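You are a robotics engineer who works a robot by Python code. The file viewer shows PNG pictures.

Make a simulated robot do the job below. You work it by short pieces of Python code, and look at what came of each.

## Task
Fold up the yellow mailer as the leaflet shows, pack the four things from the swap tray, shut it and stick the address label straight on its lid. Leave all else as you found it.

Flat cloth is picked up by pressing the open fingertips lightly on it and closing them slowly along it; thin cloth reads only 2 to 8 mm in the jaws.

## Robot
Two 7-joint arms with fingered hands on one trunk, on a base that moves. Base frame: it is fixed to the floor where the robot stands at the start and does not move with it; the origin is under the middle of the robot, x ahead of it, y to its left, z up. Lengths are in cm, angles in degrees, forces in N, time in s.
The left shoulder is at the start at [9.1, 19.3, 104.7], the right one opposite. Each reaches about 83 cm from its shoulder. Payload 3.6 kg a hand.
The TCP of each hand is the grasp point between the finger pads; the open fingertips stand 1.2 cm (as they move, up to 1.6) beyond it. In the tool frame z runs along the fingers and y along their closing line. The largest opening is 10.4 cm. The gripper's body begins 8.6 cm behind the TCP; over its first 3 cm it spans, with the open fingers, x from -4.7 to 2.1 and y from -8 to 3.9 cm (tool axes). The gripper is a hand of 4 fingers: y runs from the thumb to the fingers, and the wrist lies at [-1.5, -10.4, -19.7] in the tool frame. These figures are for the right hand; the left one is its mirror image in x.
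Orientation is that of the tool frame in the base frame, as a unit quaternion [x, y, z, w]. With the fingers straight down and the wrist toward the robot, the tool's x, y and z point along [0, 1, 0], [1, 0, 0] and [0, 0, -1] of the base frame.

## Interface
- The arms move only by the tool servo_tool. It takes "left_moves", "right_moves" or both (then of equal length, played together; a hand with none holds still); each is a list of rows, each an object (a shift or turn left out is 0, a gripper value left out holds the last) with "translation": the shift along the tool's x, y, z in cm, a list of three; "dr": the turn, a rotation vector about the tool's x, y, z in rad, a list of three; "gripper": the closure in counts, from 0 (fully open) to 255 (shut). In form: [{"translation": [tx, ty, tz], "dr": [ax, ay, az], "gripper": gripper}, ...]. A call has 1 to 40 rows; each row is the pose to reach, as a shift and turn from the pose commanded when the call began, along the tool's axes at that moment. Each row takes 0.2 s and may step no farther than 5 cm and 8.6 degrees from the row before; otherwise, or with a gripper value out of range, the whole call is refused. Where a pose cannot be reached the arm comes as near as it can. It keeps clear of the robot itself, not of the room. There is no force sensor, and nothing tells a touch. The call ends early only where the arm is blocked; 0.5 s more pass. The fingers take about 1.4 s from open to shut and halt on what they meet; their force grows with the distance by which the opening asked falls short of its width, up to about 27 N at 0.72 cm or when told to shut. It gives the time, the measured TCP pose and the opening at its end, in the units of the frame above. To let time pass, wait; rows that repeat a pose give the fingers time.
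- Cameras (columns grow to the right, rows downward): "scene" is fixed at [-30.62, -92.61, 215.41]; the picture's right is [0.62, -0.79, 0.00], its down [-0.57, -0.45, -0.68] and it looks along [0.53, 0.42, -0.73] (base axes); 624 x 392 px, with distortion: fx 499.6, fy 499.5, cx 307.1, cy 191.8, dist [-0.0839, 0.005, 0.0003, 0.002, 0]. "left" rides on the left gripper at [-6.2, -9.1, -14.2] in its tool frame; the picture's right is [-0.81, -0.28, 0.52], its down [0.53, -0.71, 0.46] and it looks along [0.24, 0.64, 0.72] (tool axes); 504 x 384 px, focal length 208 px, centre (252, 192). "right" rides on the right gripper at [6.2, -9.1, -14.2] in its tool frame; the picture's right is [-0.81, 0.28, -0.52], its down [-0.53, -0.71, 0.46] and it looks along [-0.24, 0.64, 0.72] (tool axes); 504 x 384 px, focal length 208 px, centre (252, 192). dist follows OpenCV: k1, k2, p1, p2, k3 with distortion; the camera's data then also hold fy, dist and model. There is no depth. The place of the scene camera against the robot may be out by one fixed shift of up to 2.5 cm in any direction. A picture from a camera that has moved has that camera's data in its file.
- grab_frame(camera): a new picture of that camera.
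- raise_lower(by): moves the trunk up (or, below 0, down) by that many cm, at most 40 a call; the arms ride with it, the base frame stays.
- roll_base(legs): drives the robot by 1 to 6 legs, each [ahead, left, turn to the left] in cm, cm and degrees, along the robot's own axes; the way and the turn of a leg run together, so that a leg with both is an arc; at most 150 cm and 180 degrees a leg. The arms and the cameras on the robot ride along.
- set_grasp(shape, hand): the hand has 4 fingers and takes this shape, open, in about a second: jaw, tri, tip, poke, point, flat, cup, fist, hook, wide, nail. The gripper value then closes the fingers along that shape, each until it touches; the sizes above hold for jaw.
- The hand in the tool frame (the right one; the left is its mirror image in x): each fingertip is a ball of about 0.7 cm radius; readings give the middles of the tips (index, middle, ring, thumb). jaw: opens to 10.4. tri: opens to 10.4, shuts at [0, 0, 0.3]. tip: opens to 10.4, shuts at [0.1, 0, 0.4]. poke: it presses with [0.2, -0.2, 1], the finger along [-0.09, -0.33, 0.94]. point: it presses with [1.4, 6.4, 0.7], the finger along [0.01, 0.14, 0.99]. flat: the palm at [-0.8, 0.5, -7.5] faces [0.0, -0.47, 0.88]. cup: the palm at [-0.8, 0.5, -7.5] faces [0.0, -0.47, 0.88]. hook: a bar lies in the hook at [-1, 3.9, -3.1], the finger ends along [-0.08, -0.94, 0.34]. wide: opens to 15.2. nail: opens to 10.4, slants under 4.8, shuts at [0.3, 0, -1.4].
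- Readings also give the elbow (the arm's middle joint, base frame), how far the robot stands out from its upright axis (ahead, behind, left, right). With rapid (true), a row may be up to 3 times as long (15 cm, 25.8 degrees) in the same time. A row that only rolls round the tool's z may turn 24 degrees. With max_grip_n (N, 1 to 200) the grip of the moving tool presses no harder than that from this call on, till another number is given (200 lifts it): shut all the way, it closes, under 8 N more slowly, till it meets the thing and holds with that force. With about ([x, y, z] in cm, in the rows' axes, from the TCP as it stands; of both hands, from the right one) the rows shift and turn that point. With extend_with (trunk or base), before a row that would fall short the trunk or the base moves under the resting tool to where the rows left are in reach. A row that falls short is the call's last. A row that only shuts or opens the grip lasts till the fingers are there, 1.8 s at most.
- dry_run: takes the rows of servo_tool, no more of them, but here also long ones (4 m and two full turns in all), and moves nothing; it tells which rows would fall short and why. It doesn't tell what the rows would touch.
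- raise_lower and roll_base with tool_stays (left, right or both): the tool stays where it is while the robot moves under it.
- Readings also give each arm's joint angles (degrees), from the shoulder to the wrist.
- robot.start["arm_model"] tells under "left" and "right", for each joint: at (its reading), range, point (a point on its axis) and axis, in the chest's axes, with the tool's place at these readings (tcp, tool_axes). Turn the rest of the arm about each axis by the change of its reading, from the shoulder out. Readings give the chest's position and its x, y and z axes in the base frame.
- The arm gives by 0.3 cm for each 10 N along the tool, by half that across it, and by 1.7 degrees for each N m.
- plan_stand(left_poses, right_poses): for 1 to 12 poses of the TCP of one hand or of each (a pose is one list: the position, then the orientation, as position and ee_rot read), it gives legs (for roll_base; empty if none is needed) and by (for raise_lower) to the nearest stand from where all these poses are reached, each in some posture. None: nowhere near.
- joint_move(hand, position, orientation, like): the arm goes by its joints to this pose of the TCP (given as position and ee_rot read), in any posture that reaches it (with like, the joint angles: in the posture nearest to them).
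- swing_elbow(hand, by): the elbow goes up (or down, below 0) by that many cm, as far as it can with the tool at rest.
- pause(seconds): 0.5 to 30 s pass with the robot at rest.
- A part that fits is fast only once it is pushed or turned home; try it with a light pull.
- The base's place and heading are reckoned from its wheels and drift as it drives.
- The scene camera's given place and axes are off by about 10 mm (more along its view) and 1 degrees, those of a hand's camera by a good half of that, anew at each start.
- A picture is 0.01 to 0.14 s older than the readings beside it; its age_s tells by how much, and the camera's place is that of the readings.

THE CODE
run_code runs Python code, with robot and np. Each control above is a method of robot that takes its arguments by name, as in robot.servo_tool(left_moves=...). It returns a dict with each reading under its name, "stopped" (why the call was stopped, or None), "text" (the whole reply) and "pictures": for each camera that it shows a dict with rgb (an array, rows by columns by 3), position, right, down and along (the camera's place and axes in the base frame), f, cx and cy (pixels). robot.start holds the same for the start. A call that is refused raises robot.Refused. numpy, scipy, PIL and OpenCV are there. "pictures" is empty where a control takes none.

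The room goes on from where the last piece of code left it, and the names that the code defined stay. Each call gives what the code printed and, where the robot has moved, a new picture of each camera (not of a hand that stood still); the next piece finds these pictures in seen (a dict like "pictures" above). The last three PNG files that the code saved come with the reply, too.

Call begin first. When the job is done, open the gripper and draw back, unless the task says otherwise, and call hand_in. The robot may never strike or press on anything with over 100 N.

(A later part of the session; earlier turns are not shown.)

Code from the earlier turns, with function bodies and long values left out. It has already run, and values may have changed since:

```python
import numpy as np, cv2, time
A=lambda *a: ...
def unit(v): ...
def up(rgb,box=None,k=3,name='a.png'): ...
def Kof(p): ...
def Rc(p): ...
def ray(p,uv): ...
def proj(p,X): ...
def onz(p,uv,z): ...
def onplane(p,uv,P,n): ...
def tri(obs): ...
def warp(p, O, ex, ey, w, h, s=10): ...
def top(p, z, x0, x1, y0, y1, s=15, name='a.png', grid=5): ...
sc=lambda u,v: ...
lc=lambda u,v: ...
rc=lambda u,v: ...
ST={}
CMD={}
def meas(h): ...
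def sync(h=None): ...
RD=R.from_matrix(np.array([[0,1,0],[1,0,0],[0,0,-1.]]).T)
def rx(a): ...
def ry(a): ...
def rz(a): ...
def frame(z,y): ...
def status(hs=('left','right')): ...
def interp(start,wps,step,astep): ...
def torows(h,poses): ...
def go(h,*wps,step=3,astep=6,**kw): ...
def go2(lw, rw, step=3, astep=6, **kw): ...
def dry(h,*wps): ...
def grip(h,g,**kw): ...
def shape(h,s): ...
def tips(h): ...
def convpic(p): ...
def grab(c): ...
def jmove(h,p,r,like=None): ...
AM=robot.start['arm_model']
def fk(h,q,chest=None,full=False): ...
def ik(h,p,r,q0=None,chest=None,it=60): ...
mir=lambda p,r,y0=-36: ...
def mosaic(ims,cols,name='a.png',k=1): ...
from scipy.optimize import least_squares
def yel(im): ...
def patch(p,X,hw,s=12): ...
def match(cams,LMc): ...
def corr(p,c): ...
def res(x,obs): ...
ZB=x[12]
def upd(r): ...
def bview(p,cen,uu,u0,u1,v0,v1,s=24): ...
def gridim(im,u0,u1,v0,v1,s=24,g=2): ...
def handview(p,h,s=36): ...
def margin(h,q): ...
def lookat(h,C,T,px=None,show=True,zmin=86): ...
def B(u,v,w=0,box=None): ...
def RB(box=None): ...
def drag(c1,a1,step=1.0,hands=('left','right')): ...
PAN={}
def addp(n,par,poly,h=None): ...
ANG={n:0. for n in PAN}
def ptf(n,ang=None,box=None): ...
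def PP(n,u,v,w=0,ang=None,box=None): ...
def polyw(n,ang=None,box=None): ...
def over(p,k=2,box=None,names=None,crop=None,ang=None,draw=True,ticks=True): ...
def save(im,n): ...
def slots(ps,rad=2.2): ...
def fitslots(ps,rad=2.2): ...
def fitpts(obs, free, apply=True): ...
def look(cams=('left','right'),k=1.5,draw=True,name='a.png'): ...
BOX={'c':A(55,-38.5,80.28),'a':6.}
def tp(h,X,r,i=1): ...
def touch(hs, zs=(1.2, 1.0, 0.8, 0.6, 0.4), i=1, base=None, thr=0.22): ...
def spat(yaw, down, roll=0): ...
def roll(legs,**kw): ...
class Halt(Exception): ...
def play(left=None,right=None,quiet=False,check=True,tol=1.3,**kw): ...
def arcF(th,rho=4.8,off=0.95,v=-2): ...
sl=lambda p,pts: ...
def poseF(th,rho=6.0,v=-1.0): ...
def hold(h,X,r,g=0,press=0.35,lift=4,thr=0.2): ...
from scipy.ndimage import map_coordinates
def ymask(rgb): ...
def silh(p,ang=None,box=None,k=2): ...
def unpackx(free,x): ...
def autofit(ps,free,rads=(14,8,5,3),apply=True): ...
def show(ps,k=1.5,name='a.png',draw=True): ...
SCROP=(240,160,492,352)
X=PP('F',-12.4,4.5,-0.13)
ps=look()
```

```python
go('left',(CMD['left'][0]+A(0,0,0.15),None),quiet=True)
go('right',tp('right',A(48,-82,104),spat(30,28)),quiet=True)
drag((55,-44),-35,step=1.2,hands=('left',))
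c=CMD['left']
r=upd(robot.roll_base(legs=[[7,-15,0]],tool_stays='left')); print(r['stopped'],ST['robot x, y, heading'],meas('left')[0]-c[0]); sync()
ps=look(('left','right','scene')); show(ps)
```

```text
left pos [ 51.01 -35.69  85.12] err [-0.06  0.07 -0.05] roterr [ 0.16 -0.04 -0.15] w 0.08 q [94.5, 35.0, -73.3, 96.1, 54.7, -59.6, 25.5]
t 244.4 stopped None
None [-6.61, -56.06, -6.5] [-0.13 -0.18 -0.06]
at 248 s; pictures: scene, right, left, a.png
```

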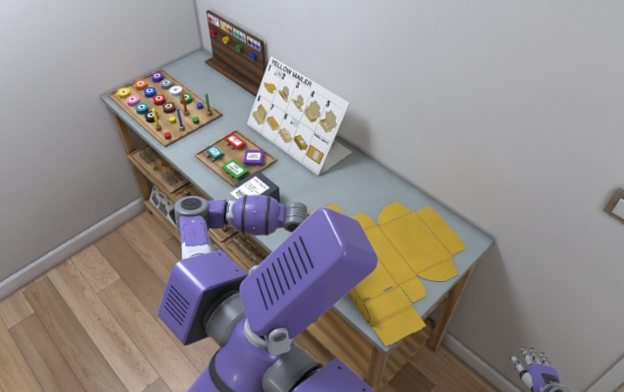

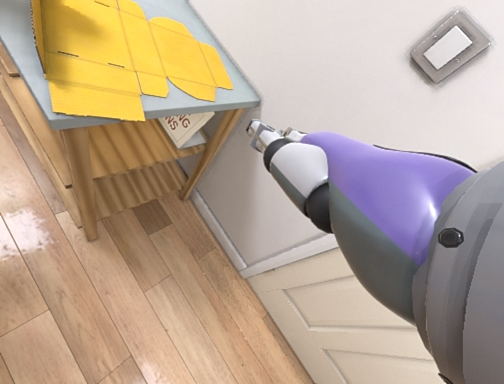

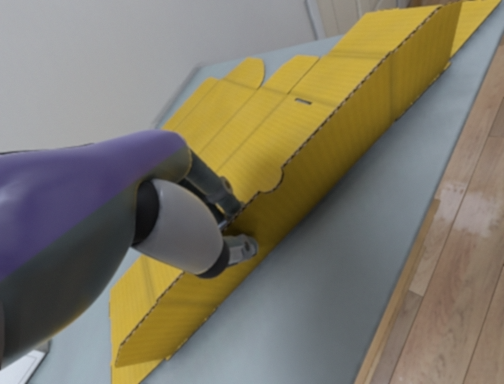

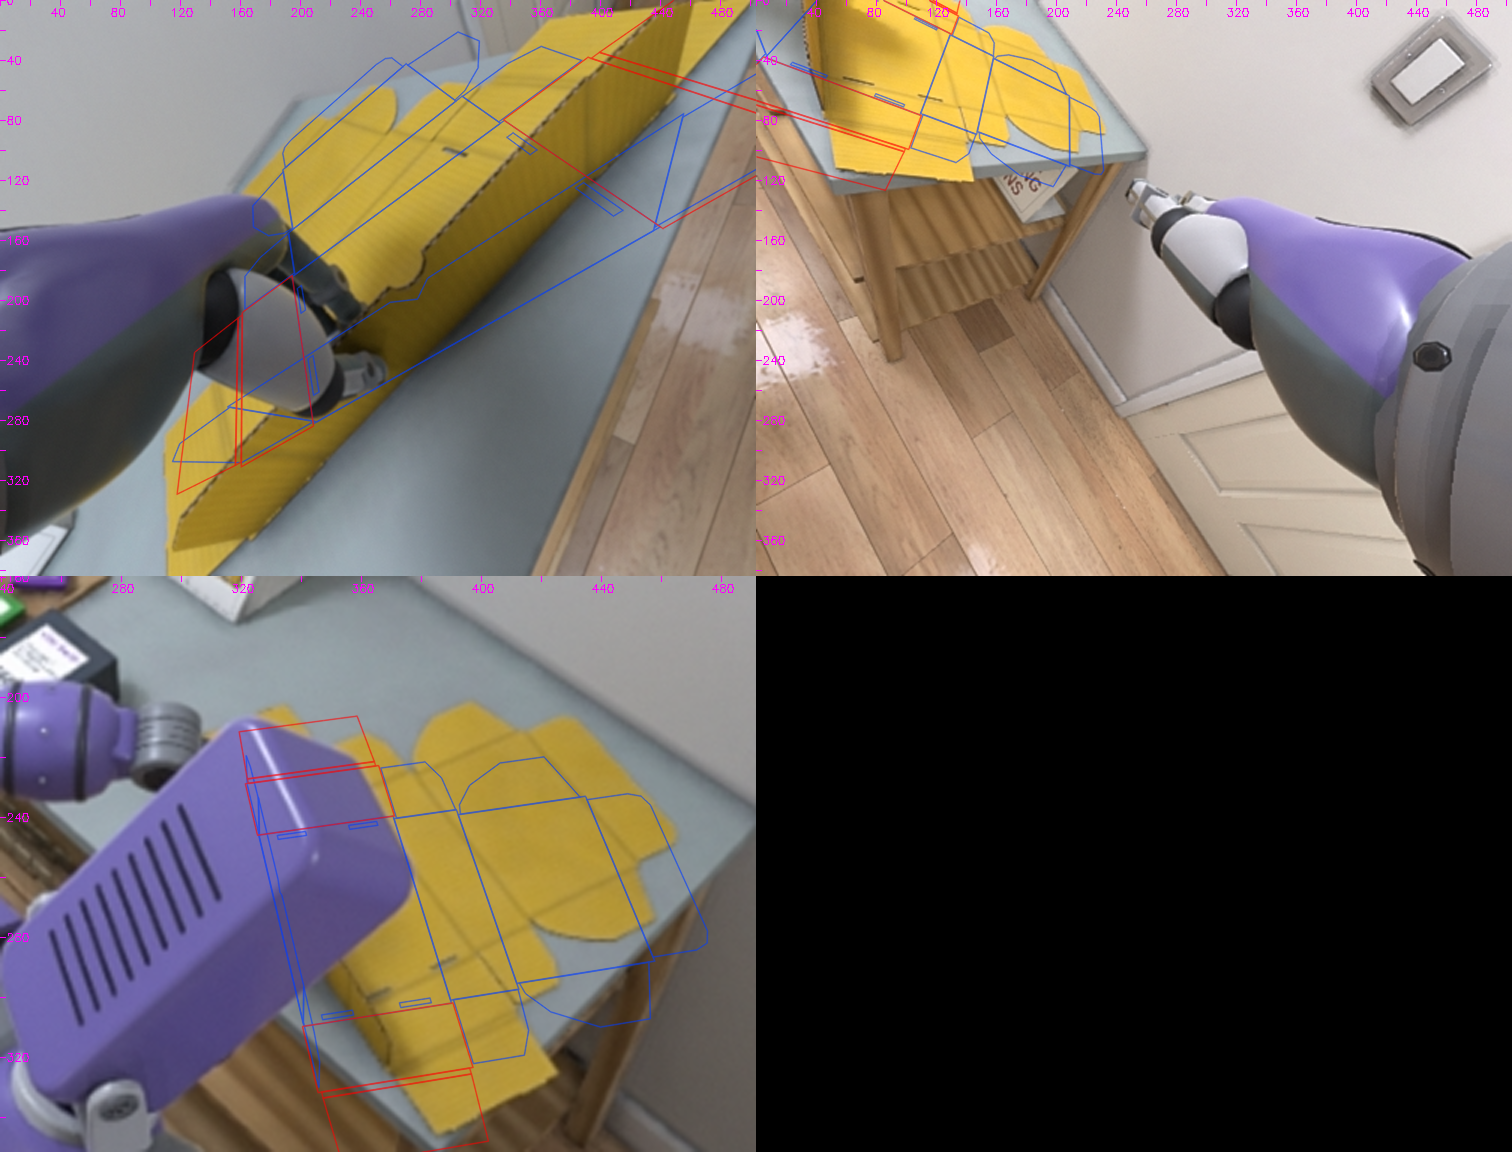

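```python
grip('left',255,max_grip_n=200); upd(robot.pause(seconds=1.0))
print(ST['left_gripper_width'],ST['left_fingertips'])
BOX['a']=-18; BOX['c']=meas('left')[0]-RB().apply((-7.75,4.5,0)); BOX['c'][2]=ZB
ps=[grab(c) for c in ('left','right','scene')]
autofit(ps,['x','y','a'],rads=(24,14,8,4)); show(ps)
```

```text
left pos [ 50.98 -35.97  85.11] err [ 0.04 -0.03  0.  ] roterr [0. 0. 0.] w 0.01 q [88.0, 64.3, -70.1, 113.4, 65.0, -50.8, 15.1]
t 249.1 stopped None
0.01 [[-0.54, 0.49, 0.41], [1.06, 0.16, 0.41], [2.76, -0.19, -0.31], [0.03, -0.81, 0.16]]
{'x': 56.49, 'y': -42.81, 'a': -18.8} n 328 med 0.68 {}
at 250 s; pictures: scene, a.png
```

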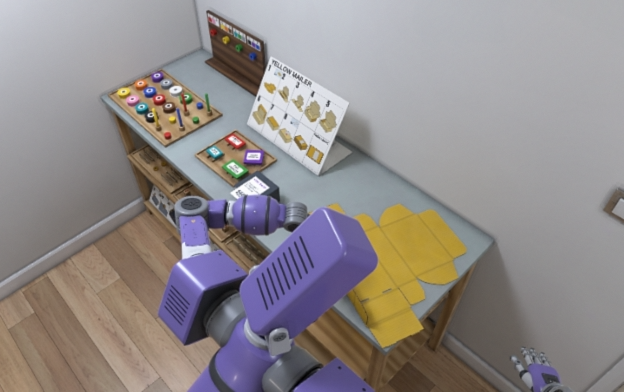

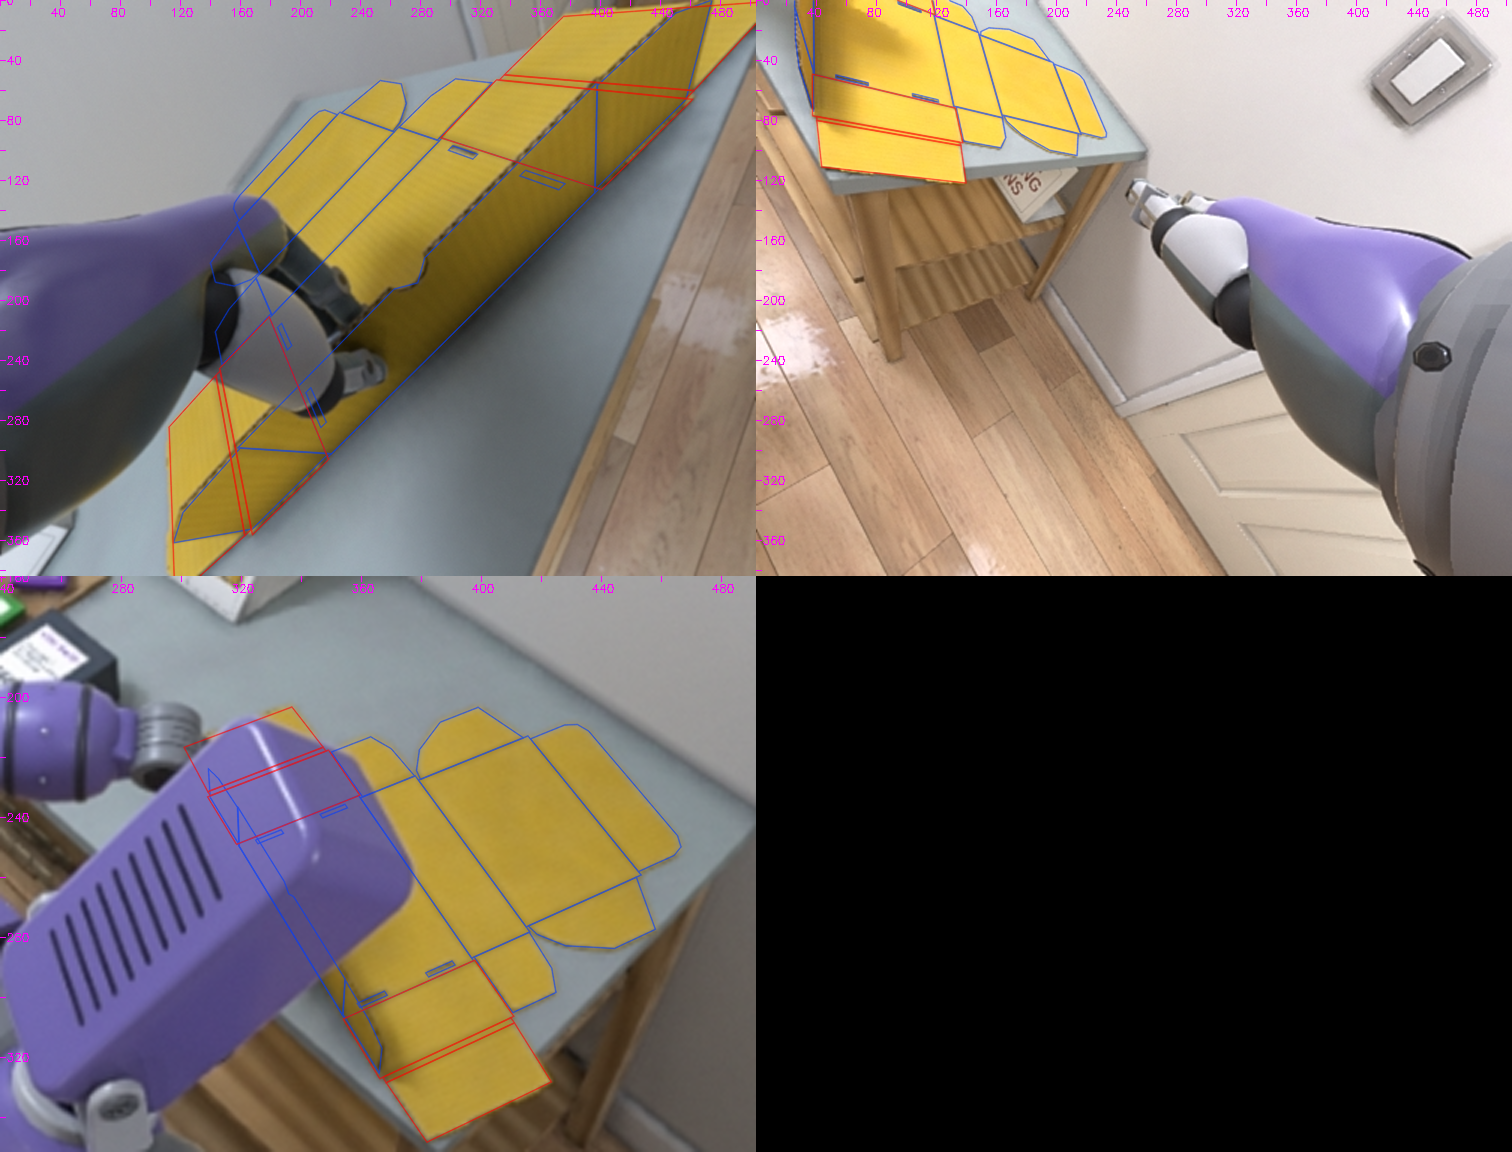

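```python
def refit(cams=('left','right','scene'),free=('x','y','a'),rads=(24,14,8,4),fitc=None):
    ps=[grab(c) for c in cams]; autofit([p for p in ps if p['cam'] in (fitc or cams)],list(free),rads=rads); return ps
drag((59,-43),-45,step=1.0,hands=('left',))
ps=refit()
drag((61,-45),-68,step=1.0,hands=('left',))
ps=refit(); show(ps)
```

```text
left pos [ 56.95 -34.44  85.03] err [-0.1  -0.07 -0.08] roterr [-0.06 -0.03  0.08] w 0.01 q [92.3, 52.8, -66.8, 84.7, 96.1, -58.8, -39.4]
t 252.2 stopped None
{'x': 58.96, 'y': -42.99, 'a': -44.73} n 308 med 0.54 {}
left pos [ 62.8  -36.46  84.93] err [ 0.15 -0.12 -0.18] roterr [-0.   -0.14 -0.15] w 0.01 q [100.1, 30.9, -64.7, 46.0, 103.8, -78.7, -77.6]
t 254.0 stopped None
{'x': 61.34, 'y': -45.03, 'a': -66.43} n 276 med 0.38 {}
at 254 s; pictures: scene, left, a.png
```

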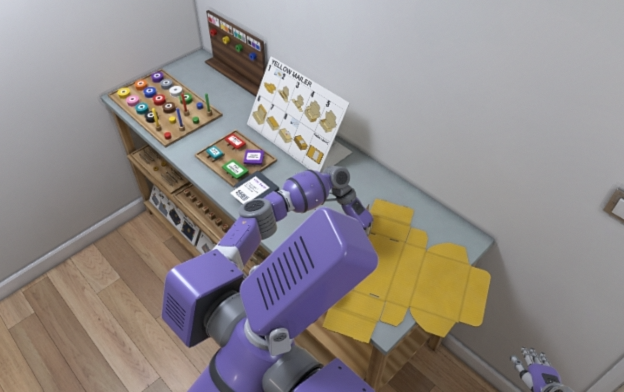

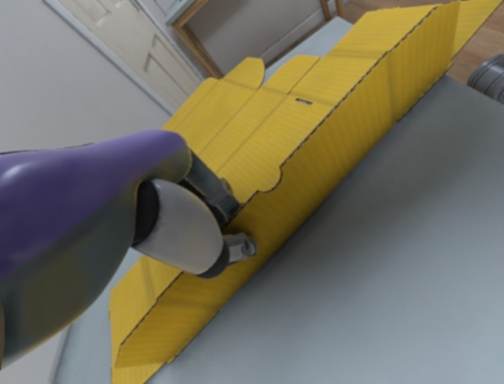

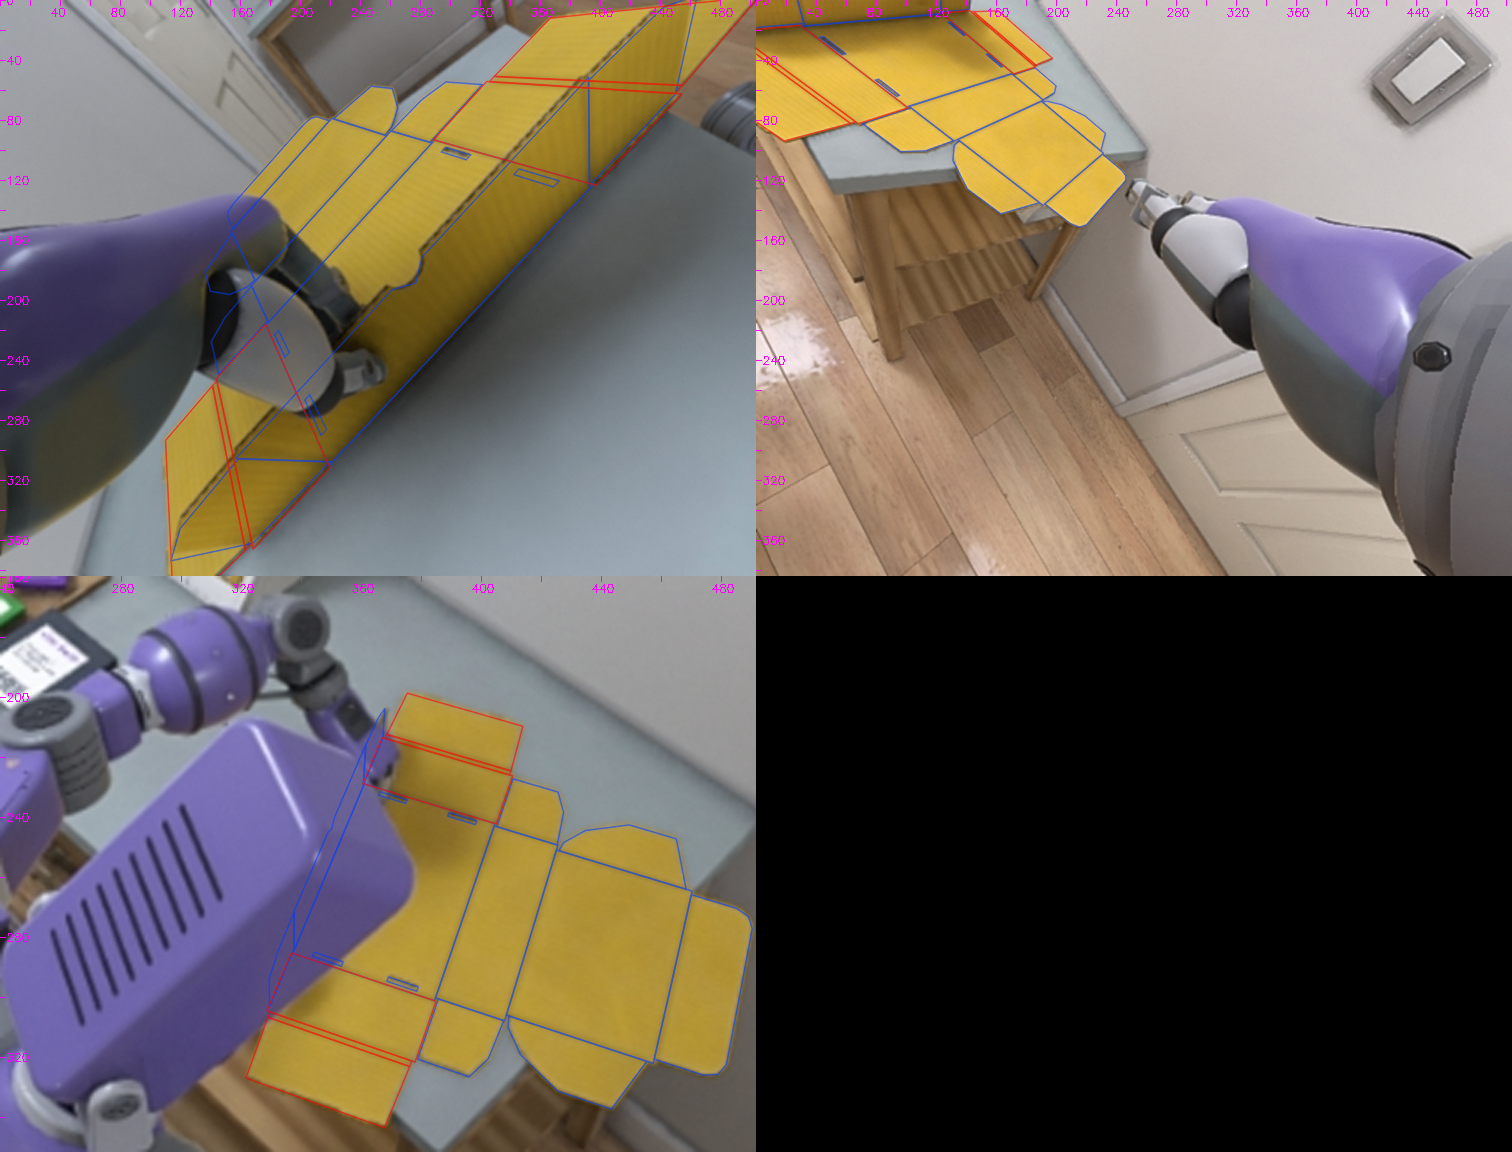

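```python
drag((58.5,-51.5),-68,step=0.8,hands=('left',))
go('left',(CMD['left'][0]-A(0,0,0.1),None),quiet=True)
grip('left',170,quiet=True)
go('left',(CMD['left'][0]+A(0,0,7),None),quiet=True)
ps=refit(); show(ps)
for hd,X in ((50,B(21,-5,-2.6)),):
    print(X,ik('right',*tp('right',X,spat(hd,6))))
print(ik('right',*tp('right',B(2,-4,9),spat(50,25))))
print(ik('left',B(-1,0,1),RB()*RD))
```

```text
left pos [ 60.02 -43.15  85.03] err [-0.03 -0.31 -0.08] roterr [-0.25  0.07  0.16] w 0.01 q [97.6, 32.0, -67.1, 62.0, 102.0, -72.8, -65.3]
t 256.4 stopped None
{'x': 58.24, 'y': -51.5, 'a': -68.9} n 241 med 0.37 {}
[ 61.14 -72.89  77.68] (array([ 43.97,  42.6 , -21.41,  80.64,  97.33, -44.62, -66.46]), np.float64(5.317214951750687e-14), np.float64(2.5285534739129395e-14))
(array([ 87.08,  48.5 , -67.56, 120.16,  57.93, -59.52,  19.19]), np.float64(1.7404671430534633e-14), np.float64(1.6766731376386265e-14))
(array([ 88.52,  30.25, -64.45,  78.66,  81.08, -60.13, -32.38]), np.float64(3.4809342861069267e-14), np.float64(7.493751572517988e-15))
at 260 s; pictures: scene, left, a.png
```

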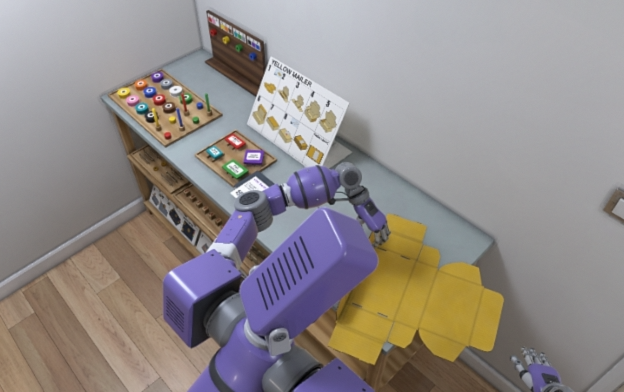

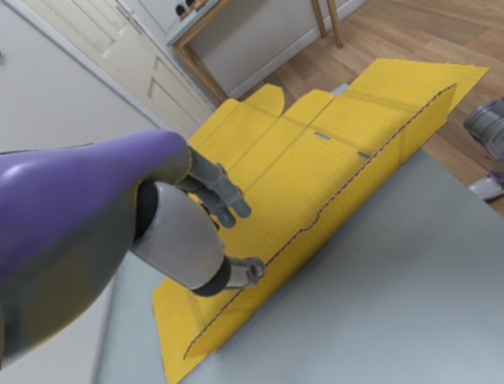

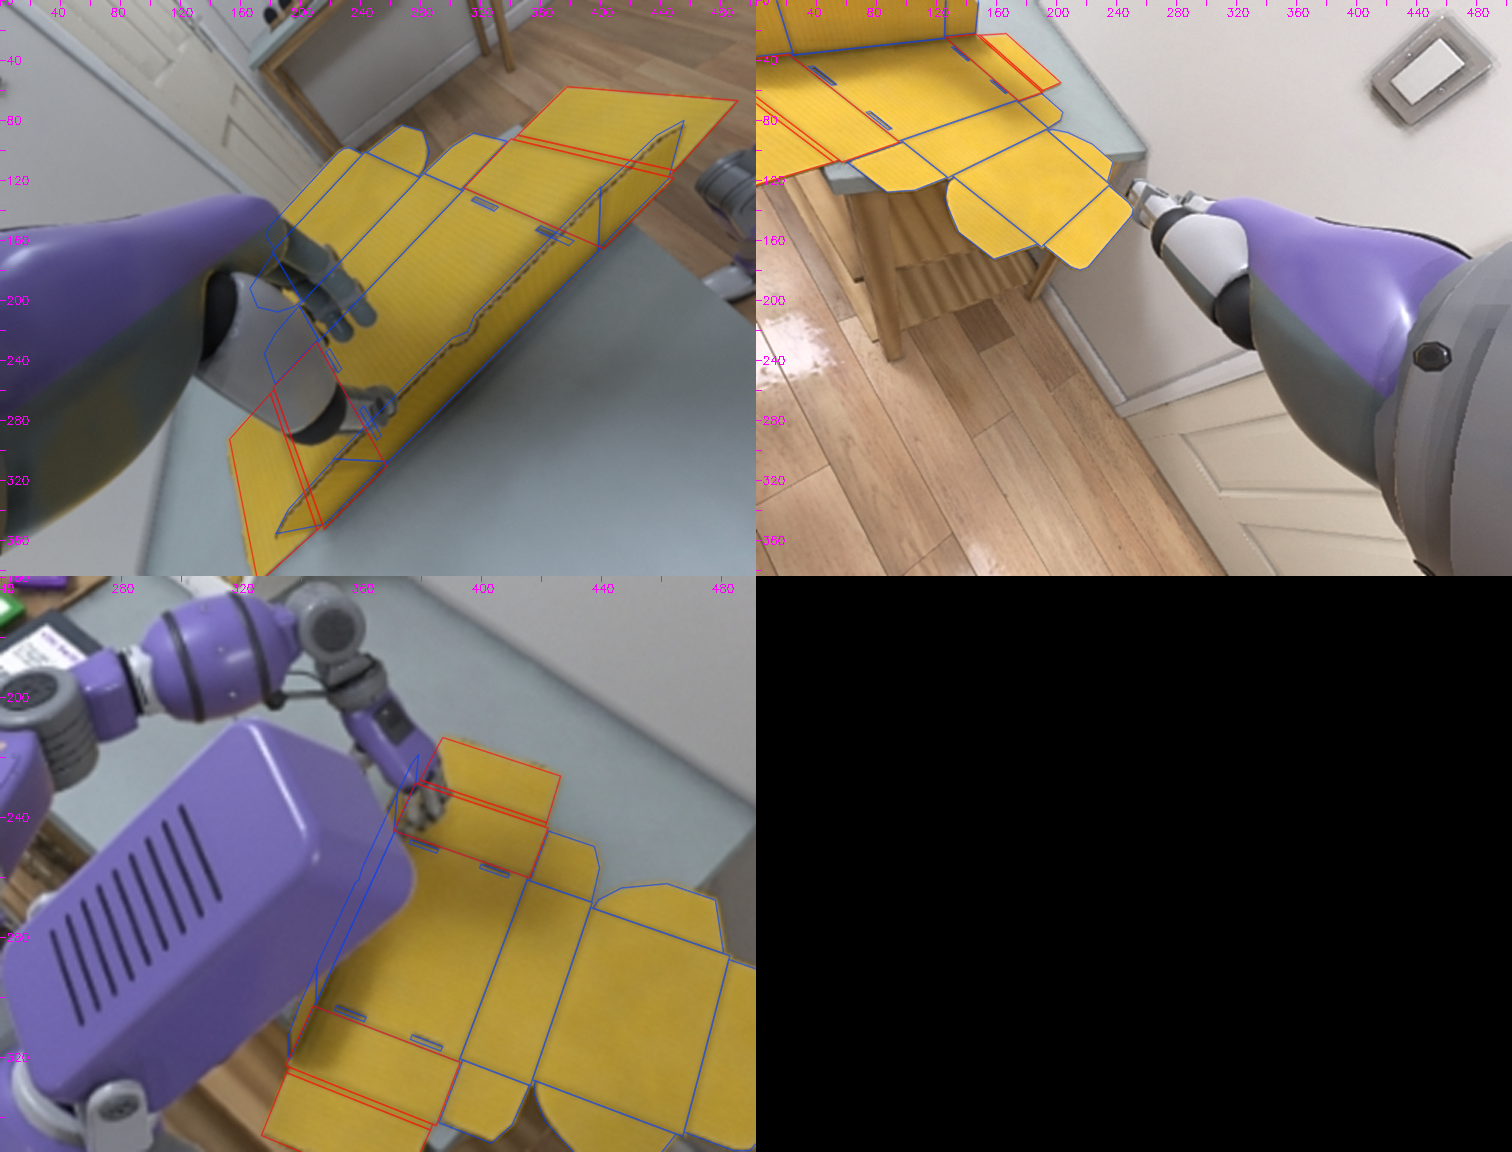

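```python
ANG['F']=89
go('left',(B(-0.3,-1,11),RB()*ry(-10)*RD,232),quiet=True)
hold('left',B(-0.3,-1,0),RB()*ry(-10)*RD,g=232,press=0.3)
print(meas('left')[0]-CMD['left'][0])
def arcK(th,rho,off=1.1,v=-5):
    t=np.radians(th); return B(7.65+rho*np.cos(t)+off*np.sin(t),v,rho*np.sin(t)-off*np.cos(t))
r50=spat(55,6)
go('right',tp('right',B(31,-24,8),r50),tp('right',B(31,-24,-2.8),r50),tp('right',B(21,-5,-2.8),r50),step=2.5)
print(tips('right'))
ps=look(('left','right','scene')); show(ps)
```

```text
left touch: tips z [81.51 81.59 81.94 81.25] lag 0.35 arm err [-0.17 -0.21  0.2 ]
[-0.12 -0.09  0.49]
Traceback (most recent call last):
  File "code40", line 9, in <module>
    go('right',tp('right',B(31,-24,8),r50),tp('right',B(31,-24,-2.8),r50),tp('right',B(21,-5,-2.8),r50),step=2.5)
    ~~^^^^^^^^^^^^^^^^^^^^^^^^^^^^^^^^^^^^^^^^^^^^^^^^^^^^^^^^^^^^^^^^^^^^^^^^^^^^^^^^^^^^^^^^^^^^^^^^^^^^^^^^^^^
  File "code26", line 12, in play
    if 'every row is in reach' not in d['text'] or 'short' in d['text']: raise Halt('DRY (of %d rows): '%n+d['text'])
                                                                         ^^^^^^^^^^^^^^^^^^^^^^^^^^^^^^^^^^^^^^^^^^^^
Halt: DRY (of 23 rows): right hand would fall short: row 10, 11, 12, 13, 14, 15, 16, 17, 18, 19, 20, 21, 22, 23 (row 10: joint 3, 5 at its end (1 is at the shoulder); short by 1.2 cm and 0.0 degrees; another posture of the arm reaches the last pose; with extend_with the robot looks for a place from which the rows are in reach)
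right fingertips at the last pose, as now bent (base frame): [[49.2, -79.2, 78.2], [51.6, -80.0, 77.7], [52.6, -82.2, 77.8], [44.1, -80.5, 78.8]]
at 263 s; pictures: scene, left
```

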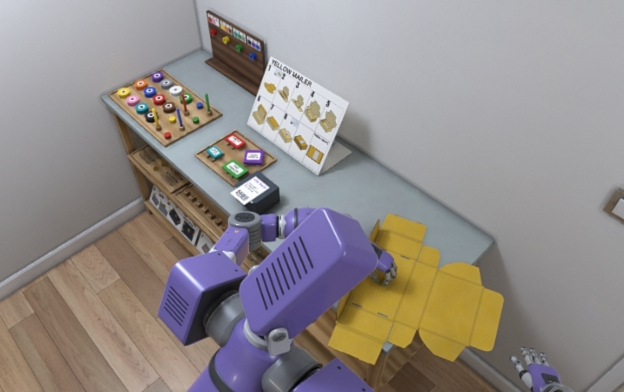

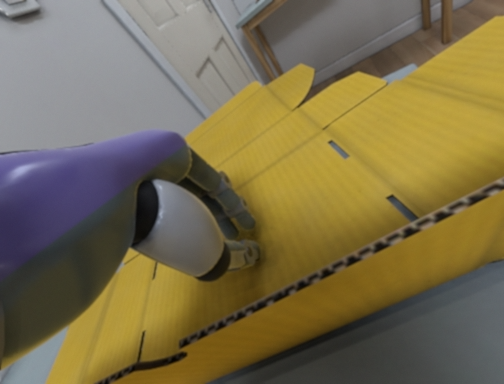

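```python
status(); print(ST['right_elbow'],ST['chest position'])
def trace(h,wps,q0=None,every=3):
    q=A(ST[h+'_joint angles']) if q0 is None else A(q0)
    for i,(p,r,g) in enumerate(interp(CMD[h],wps,3,6)):
        q,e,ea=ik(h,p,r,q0=q,it=8)
        if i%every==0 or e>0.3: print(i,q.round(0),round(e,1))
    print(q.round(0),round(e,1))
trace('right',[tp('right',B(31,-24,8),r50),tp('right',B(31,-24,-2.8),r50),tp('right',B(21,-5,-2.8),r50)])
```

```text
left pos [ 57.09 -51.66  81.77] err [-0.12 -0.09  0.49] roterr [ 0.02  0.17 -0.19] w 1.03 q [89.3, 35.8, -71.1, 83.0, 92.1, -46.4, -37.0]
right pos [  45.03 -101.34  102.24] err [-0.05 -0.01  0.02] roterr [ 0.05 -0.15 -0.  ] w 0.0 q [95.9, 94.7, -55.1, 96.7, 110.4, -67.8, -28.2]
t 263.4 stopped None
[   8.72 -106.78  116.42] [  5.85 -56.22 115.75]
0 [ 93.  98. -60.  99. 117. -60. -37.] 0.0
3 [ 92. 100. -79.  99. 142. -45. -71.] 0.0
6 [  93.   93.  -98.   91.  164.  -48. -111.] 1.4
7 [  92.   90. -101.   87.  164.  -47. -117.] 2.7
8 [  84.   87.  -98.   83.  164.  -48. -122.] 3.8
9 [  70.   83.  -86.   78.  164.  -49. -125.] 4.2
10 [  52.   78.  -66.   74.  164.  -50. -124.] 2.9
11 [  47.   75.  -57.   76.  164.  -46. -118.] 0.7
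12 [  49.   73.  -57.   77.  162.  -43. -114.] 0.0
15 [  60.   65.  -62.   78.  151.  -37. -102.] 0.0
18 [ 70.  56. -68.  74. 143. -32. -92.] 0.0
[ 70.  56. -68.  74. 143. -32. -92.] 0.0
at 263 s; pictures: none, as the robot has not moved
```

```python
def elbow(h,by):
    c=CMD[h]; r=upd(robot.swing_elbow(hand=h,by=by)); print('elbow',ST[h+'_elbow'],ST[h+'_joint angles'],r['stopped'],meas(h)[0]-c[0])
elbow('right',-16)
r50=spat(48,8)
go('right',tp('right',B(29,-25,8),r50),tp('right',B(29,-25,-2.8),r50),step=2.5)
go('right',tp('right',B(21,-5,-2.8),r50),step=2.5)
print(tips('right'))
ps=look(('left','right','scene')); show(ps)
```

```text
elbow [   9.3  -106.8   114.04] [143.9, 93.8, -98.4, 96.6, 106.8, -72.4, -26.6] None [ 0.09 -0.1  -0.11]
Traceback (most recent call last):
  File "code42", line 6, in <module>
    go('right',tp('right',B(29,-25,8),r50),tp('right',B(29,-25,-2.8),r50),step=2.5)
    ~~^^^^^^^^^^^^^^^^^^^^^^^^^^^^^^^^^^^^^^^^^^^^^^^^^^^^^^^^^^^^^^^^^^^^^^^^^^^^^
  File "code26", line 12, in play
    if 'every row is in reach' not in d['text'] or 'short' in d['text']: raise Halt('DRY (of %d rows): '%n+d['text'])
                                                                         ^^^^^^^^^^^^^^^^^^^^^^^^^^^^^^^^^^^^^^^^^^^^
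Halt: DRY (of 14 rows): right hand would fall short: row 12, 13, 14 (row 12: joint 3, 5 at its end (1 is at the shoulder); short by 1.7 cm and 0.0 degrees; another posture of the arm reaches the last pose; with extend_with the robot looks for a place from which the rows are in reach)
right fingertips at the last pose, as now bent (base frame): [[31.9, -91.5, 78.2], [34.1, -92.6, 77.6], [34.9, -94.8, 77.8], [26.6, -92.1, 79.0]]
at 266 s; pictures: scene
```

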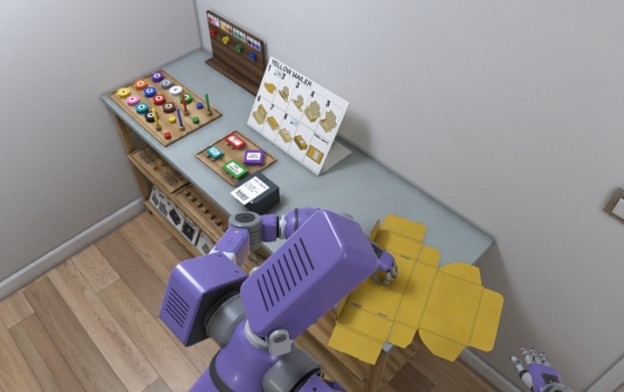

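```python
p,r=tp('right',B(30,-24,12),spat(45,12))
for q0 in ([50,50,-40,110,60,-50,0],[30,40,-30,110,40,-50,0]): print(ik('right',p,r,q0=q0))
q=ik('right',p,r,q0=[50,50,-40,110,60,-50,0])[0]
jmove('right',p,r,like=q); print(ST['right_elbow'])
go('right',tp('right',B(30,-24,-2.8),r50),step=2.5)
go('right',tp('right',B(21,-5,-2.8),r50),step=2.5)
print(tips('right'))
ps=look(('left','right','scene')); show(ps)
```

```text
(array([ 115.87,  105.94, -106.49,  111.23,  137.38,  -37.66,  -72.75]), np.float64(2.1316282072803006e-14), np.float64(2.2647498007980394e-14))
(array([ -0.6 ,  53.42,  40.15, 111.25, 101.92, -68.27, -51.42]), np.float64(3.256115871121665e-14), np.float64(3.454566407295558e-14))
right pos [ 39.09 -94.01  87.79] err [-0.06 -0.03 -0.12] roterr [0.14 0.07 0.23] w 0.0 q [116.7, 105.3, -109.5, 110.5, 138.4, -36.8, -74.8]
t 267.6 stopped None
[   2.68 -106.19  114.32]
Traceback (most recent call last):
  File "code43", line 6, in <module>
    go('right',tp('right',B(30,-24,-2.8),r50),step=2.5)
    ~~^^^^^^^^^^^^^^^^^^^^^^^^^^^^^^^^^^^^^^^^^^^^^^^^^
  File "code26", line 12, in play
    if 'every row is in reach' not in d['text'] or 'short' in d['text']: raise Halt('DRY (of %d rows): '%n+d['text'])
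                                                                         ^^^^^^^^^^^^^^^^^^^^^^^^^^^^^^^^^^^^^^^^^^^^
Halt: DRY (of 7 rows): right hand would fall short: row 5, 6, 7 (row 5: joint 3, 5 at its end (1 is at the shoulder); short by 2.1 cm and 1.0 degrees; another posture of the arm reaches the last pose; with extend_with the robot looks for a place from which the rows are in reach)
right fingertips at the last pose, as now bent (base frame): [[33.0, -92.0, 78.1], [35.2, -93.2, 77.5], [35.9, -95.5, 77.7], [27.7, -92.8, 78.8]]
at 268 s; pictures: scene, right
```

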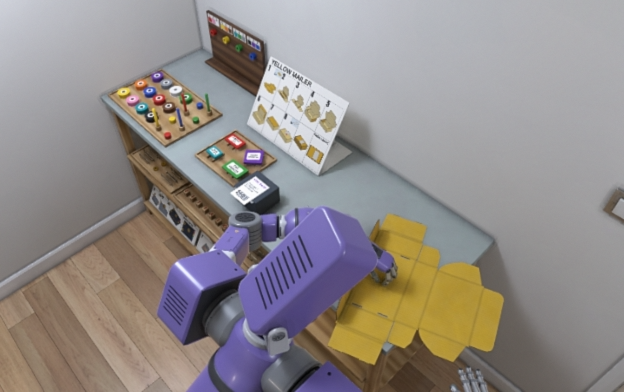

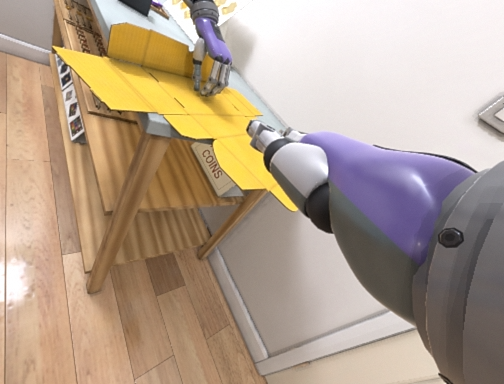

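```python
def ik0(h,p,r,q0,chest=None,it=25):
    q=A(q0).copy(); rg=A(AM[h]['range'])
    for k in range(it):
        pp,rr,pts,axs=fk(h,q,chest,True)
        e=np.r_[A(p)-pp,(r*rr.inv()).as_rotvec()*20]
        if np.abs(e).max()<0.01: break
        J=np.r_[np.cross(axs,pp-pts).T,axs.T*20]
        dq=J.T@np.linalg.solve(J@J.T+1*np.eye(6),e); dq*=min(1,0.4/max(1e-9,np.abs(dq).max()))
        q=np.clip(q+np.degrees(dq),rg[:,0],rg[:,1])
    return q,np.abs(e).max()
def iks(h,p,r,chest=None,n=30,show=True):
    rng=np.random.default_rng(0); out=[]
    for i in range(n):
        q0=A(rng.uniform(0,140),rng.uniform(10,70),rng.uniform(-90,30),rng.uniform(50,130),rng.uniform(-40,120),rng.uniform(-100,-20),rng.uniform(-80,80))
        q,e=ik0(h,p,r,q0,chest)
        if e<0.05 and q[1]<88: out.append((fk(h,q,chest,True)[2][3],q))
    out.sort(key=lambda o:o[0][2]); res=[]
    for o in out:
        if not res or np.abs(o[1]-res[-1][1]).max()>10: res.append(o)
    if show:
        for o in res: print('  elbow',o[0].round(0),o[1].round(0),'margin',round(margin(h,o[1])))
    return res
res_=iks('right',*CMD['right'])
```

```text
elbow [ 14. -88.  87.] [  37.   20.   51.  111.   70. -115.  -56.] margin 0
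  elbow [  8. -93.  89.] [  26.   30.   45.  111.   81. -100.  -52.] margin 15
  elbow [  5. -96.  92.] [ 17.  37.  41. 111.  88. -89. -51.] margin 26
  elbow [  2. -99.  95.] [  8.  46.  39. 111.  95. -77. -51.] margin 33
  elbow [   1. -102.  100.] [ -3.  54.  39. 111. 103. -66. -53.] margin 33
  elbow [   0. -104.  104.] [-14.  61.  42. 111. 111. -56. -56.] margin 33
  elbow [   1. -106.  109.] [-33.  69.  50. 111. 122. -46. -63.] margin 33
  elbow [   2. -106.  113.] [-53.  73.  63. 111. 133. -39. -70.] margin 13
  elbow [   2. -106.  115.] [-66.  75.  73. 111. -41.  36. 105.] margin 0
at 268 s; pictures: none, as the robot has not moved
```

```python
p,r=CMD['right']; p2=p+A(-2,-6,8)
go('right',(p2,r))
q,e=ik0('right',p2,r,[8,46,39,111,95,-77,-51]); print(q,e)
qs=A(ST['right_joint angles']); print([fk('right',qs+(q-qs)*t)[0].round(0) for t in np.linspace(0,1,6)])
jmove('right',p2,r,like=q); print(ST['right_elbow'])
```

```text
right pos [ 37.2  -99.89  95.75] err [ 0.05  0.09 -0.16] roterr [ 0.21 -0.07  0.22] w 0.0 q [118.0, 111.4, -95.3, 104.0, 138.3, -56.2, -70.4]
t 268.8 stopped None
[  6.68  53.95  53.03 104.21 104.66 -87.78 -50.25] 0.000164291559642038
[array([  37., -100.,   96.]), array([ 42., -96.,  99.]), array([ 45., -90., 101.]), array([ 45., -87., 101.]), array([ 44., -91.,  99.]), array([  37., -100.,   96.])]
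right pos [ 37.15 -99.99  95.94] err [-0.01 -0.01  0.03] roterr [ 0.25 -0.04 -0.18] w 0.0 q [7.9, 53.2, 52.8, 104.1, 103.9, -88.6, -50.1]
t 273.3 stopped None
[   3.32 -102.01   98.77]
at 273 s; pictures: scene, right
```

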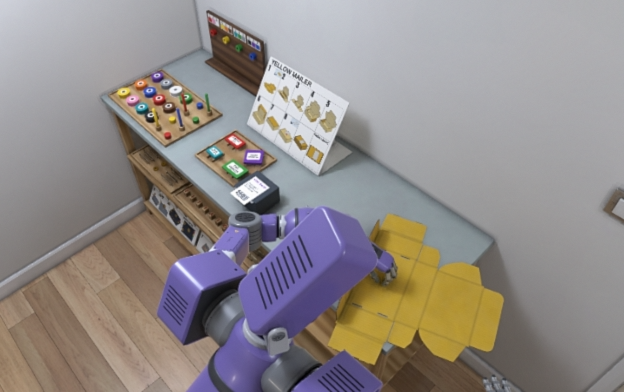

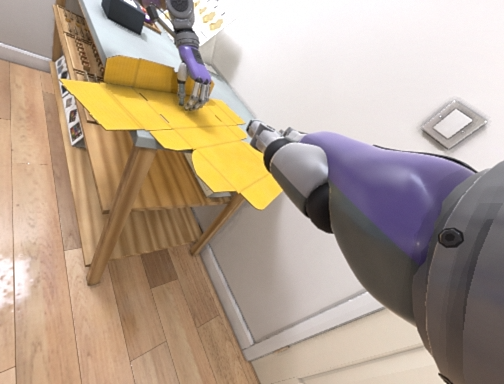

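```python
r50=spat(55,8)
go('right',tp('right',B(30,-24,6),r50),tp('right',B(30,-24,-2.8),r50),step=2.5)
go('right',tp('right',B(21,-4,-2.8),r50),step=2.5)
def poseK(th,rho=None):
    f=min(1,max(0,th)/70)
    if rho is None: rho=13.3-7.3*min(1,max(0,th-15)/65)
    return tp('right',arcK(th,rho,v=-4+2*f),spat(55+35*f,8+14*f))
go('right',*[poseK(t) for t in range(0,61,5)],step=1.5)
ANG.update(K=57,lid=5)
ps=look(('left','right','scene')); show(ps)
```

```text
right pos [ 40.58 -94.96  72.38] err [ 0.11 -0.04 -0.09] roterr [-0.16 -0.16  0.14] w 0.0 q [20.4, 39.3, 21.9, 78.0, 96.8, -78.5, -87.6]
t 276.1 stopped None
right pos [ 55.99 -79.28  72.49] err [0.1  0.05 0.02] roterr [-0.13 -0.02 -0.06] w 0.0 q [47.3, 26.6, -1.6, 71.8, 78.8, -66.7, -72.5]
t 278.4 stopped None
right pos [ 58.57 -74.48  83.47] err [-0.05 -0.15  0.02] roterr [-0.16 -0.06 -0.12] w 9.59 q [75.8, 25.6, -19.1, 61.7, 76.3, -92.9, -74.7]
t 281.5 stopped None
at 281 s; pictures: scene, right, a.png
```

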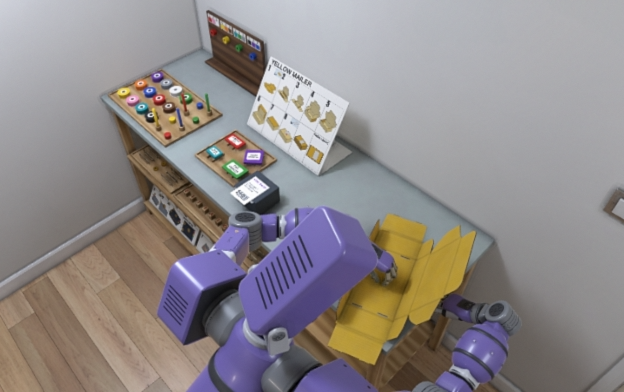

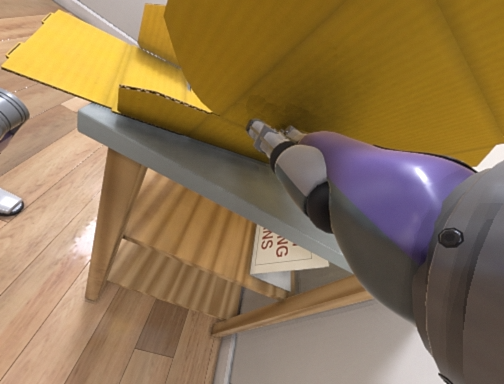

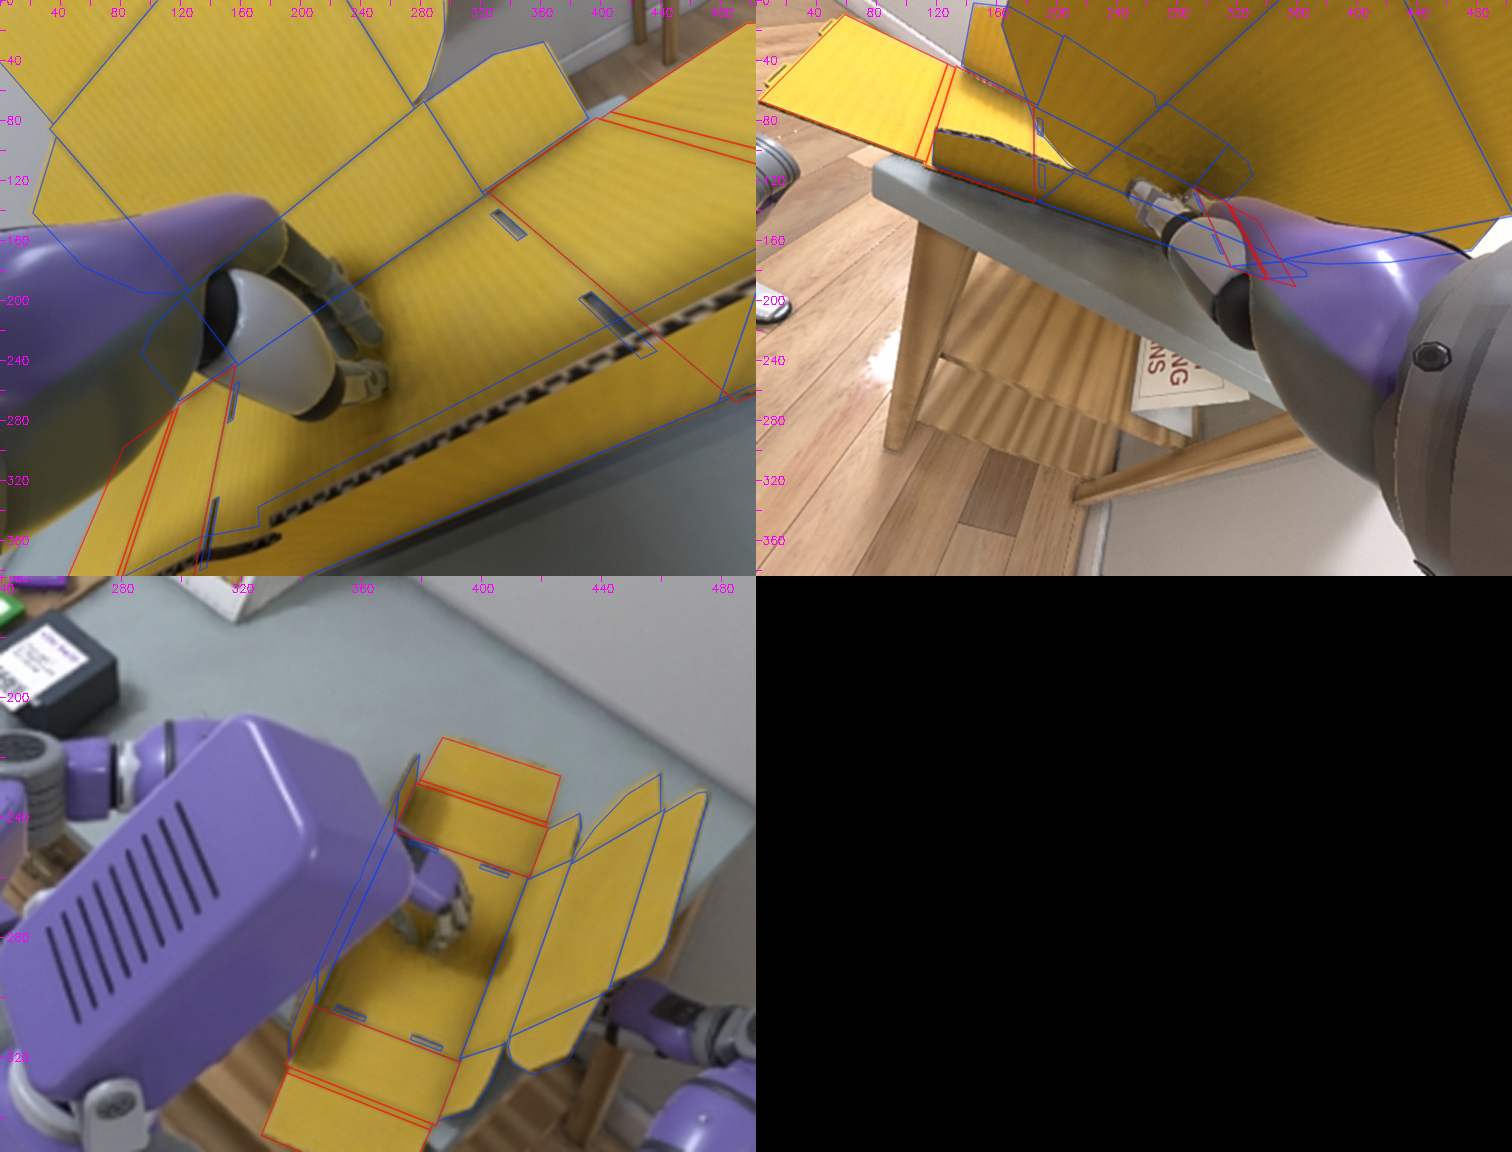

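```python
go('right',*[poseK(t) for t in range(64,114,4)],step=1.5)
ANG.update(K=110,lid=0)
ps=look(('left','right','scene')); autofit(ps,['K','lid'],rads=(14,8,4)); show(ps)
```

```text
right pos [ 57.61 -68.64  83.33] err [ 0.1  -0.05  0.13] roterr [ 0.22 -0.17 -0.28] w 0.0 q [75.4, 21.0, -22.7, 66.3, 73.8, -93.0, -71.2]
t 284.8 stopped None
{'K': 111.51, 'lid': -2.78} n 185 med 1.05 {'K': 25, 'lid': 2}
at 285 s; pictures: scene, right, a.png
```

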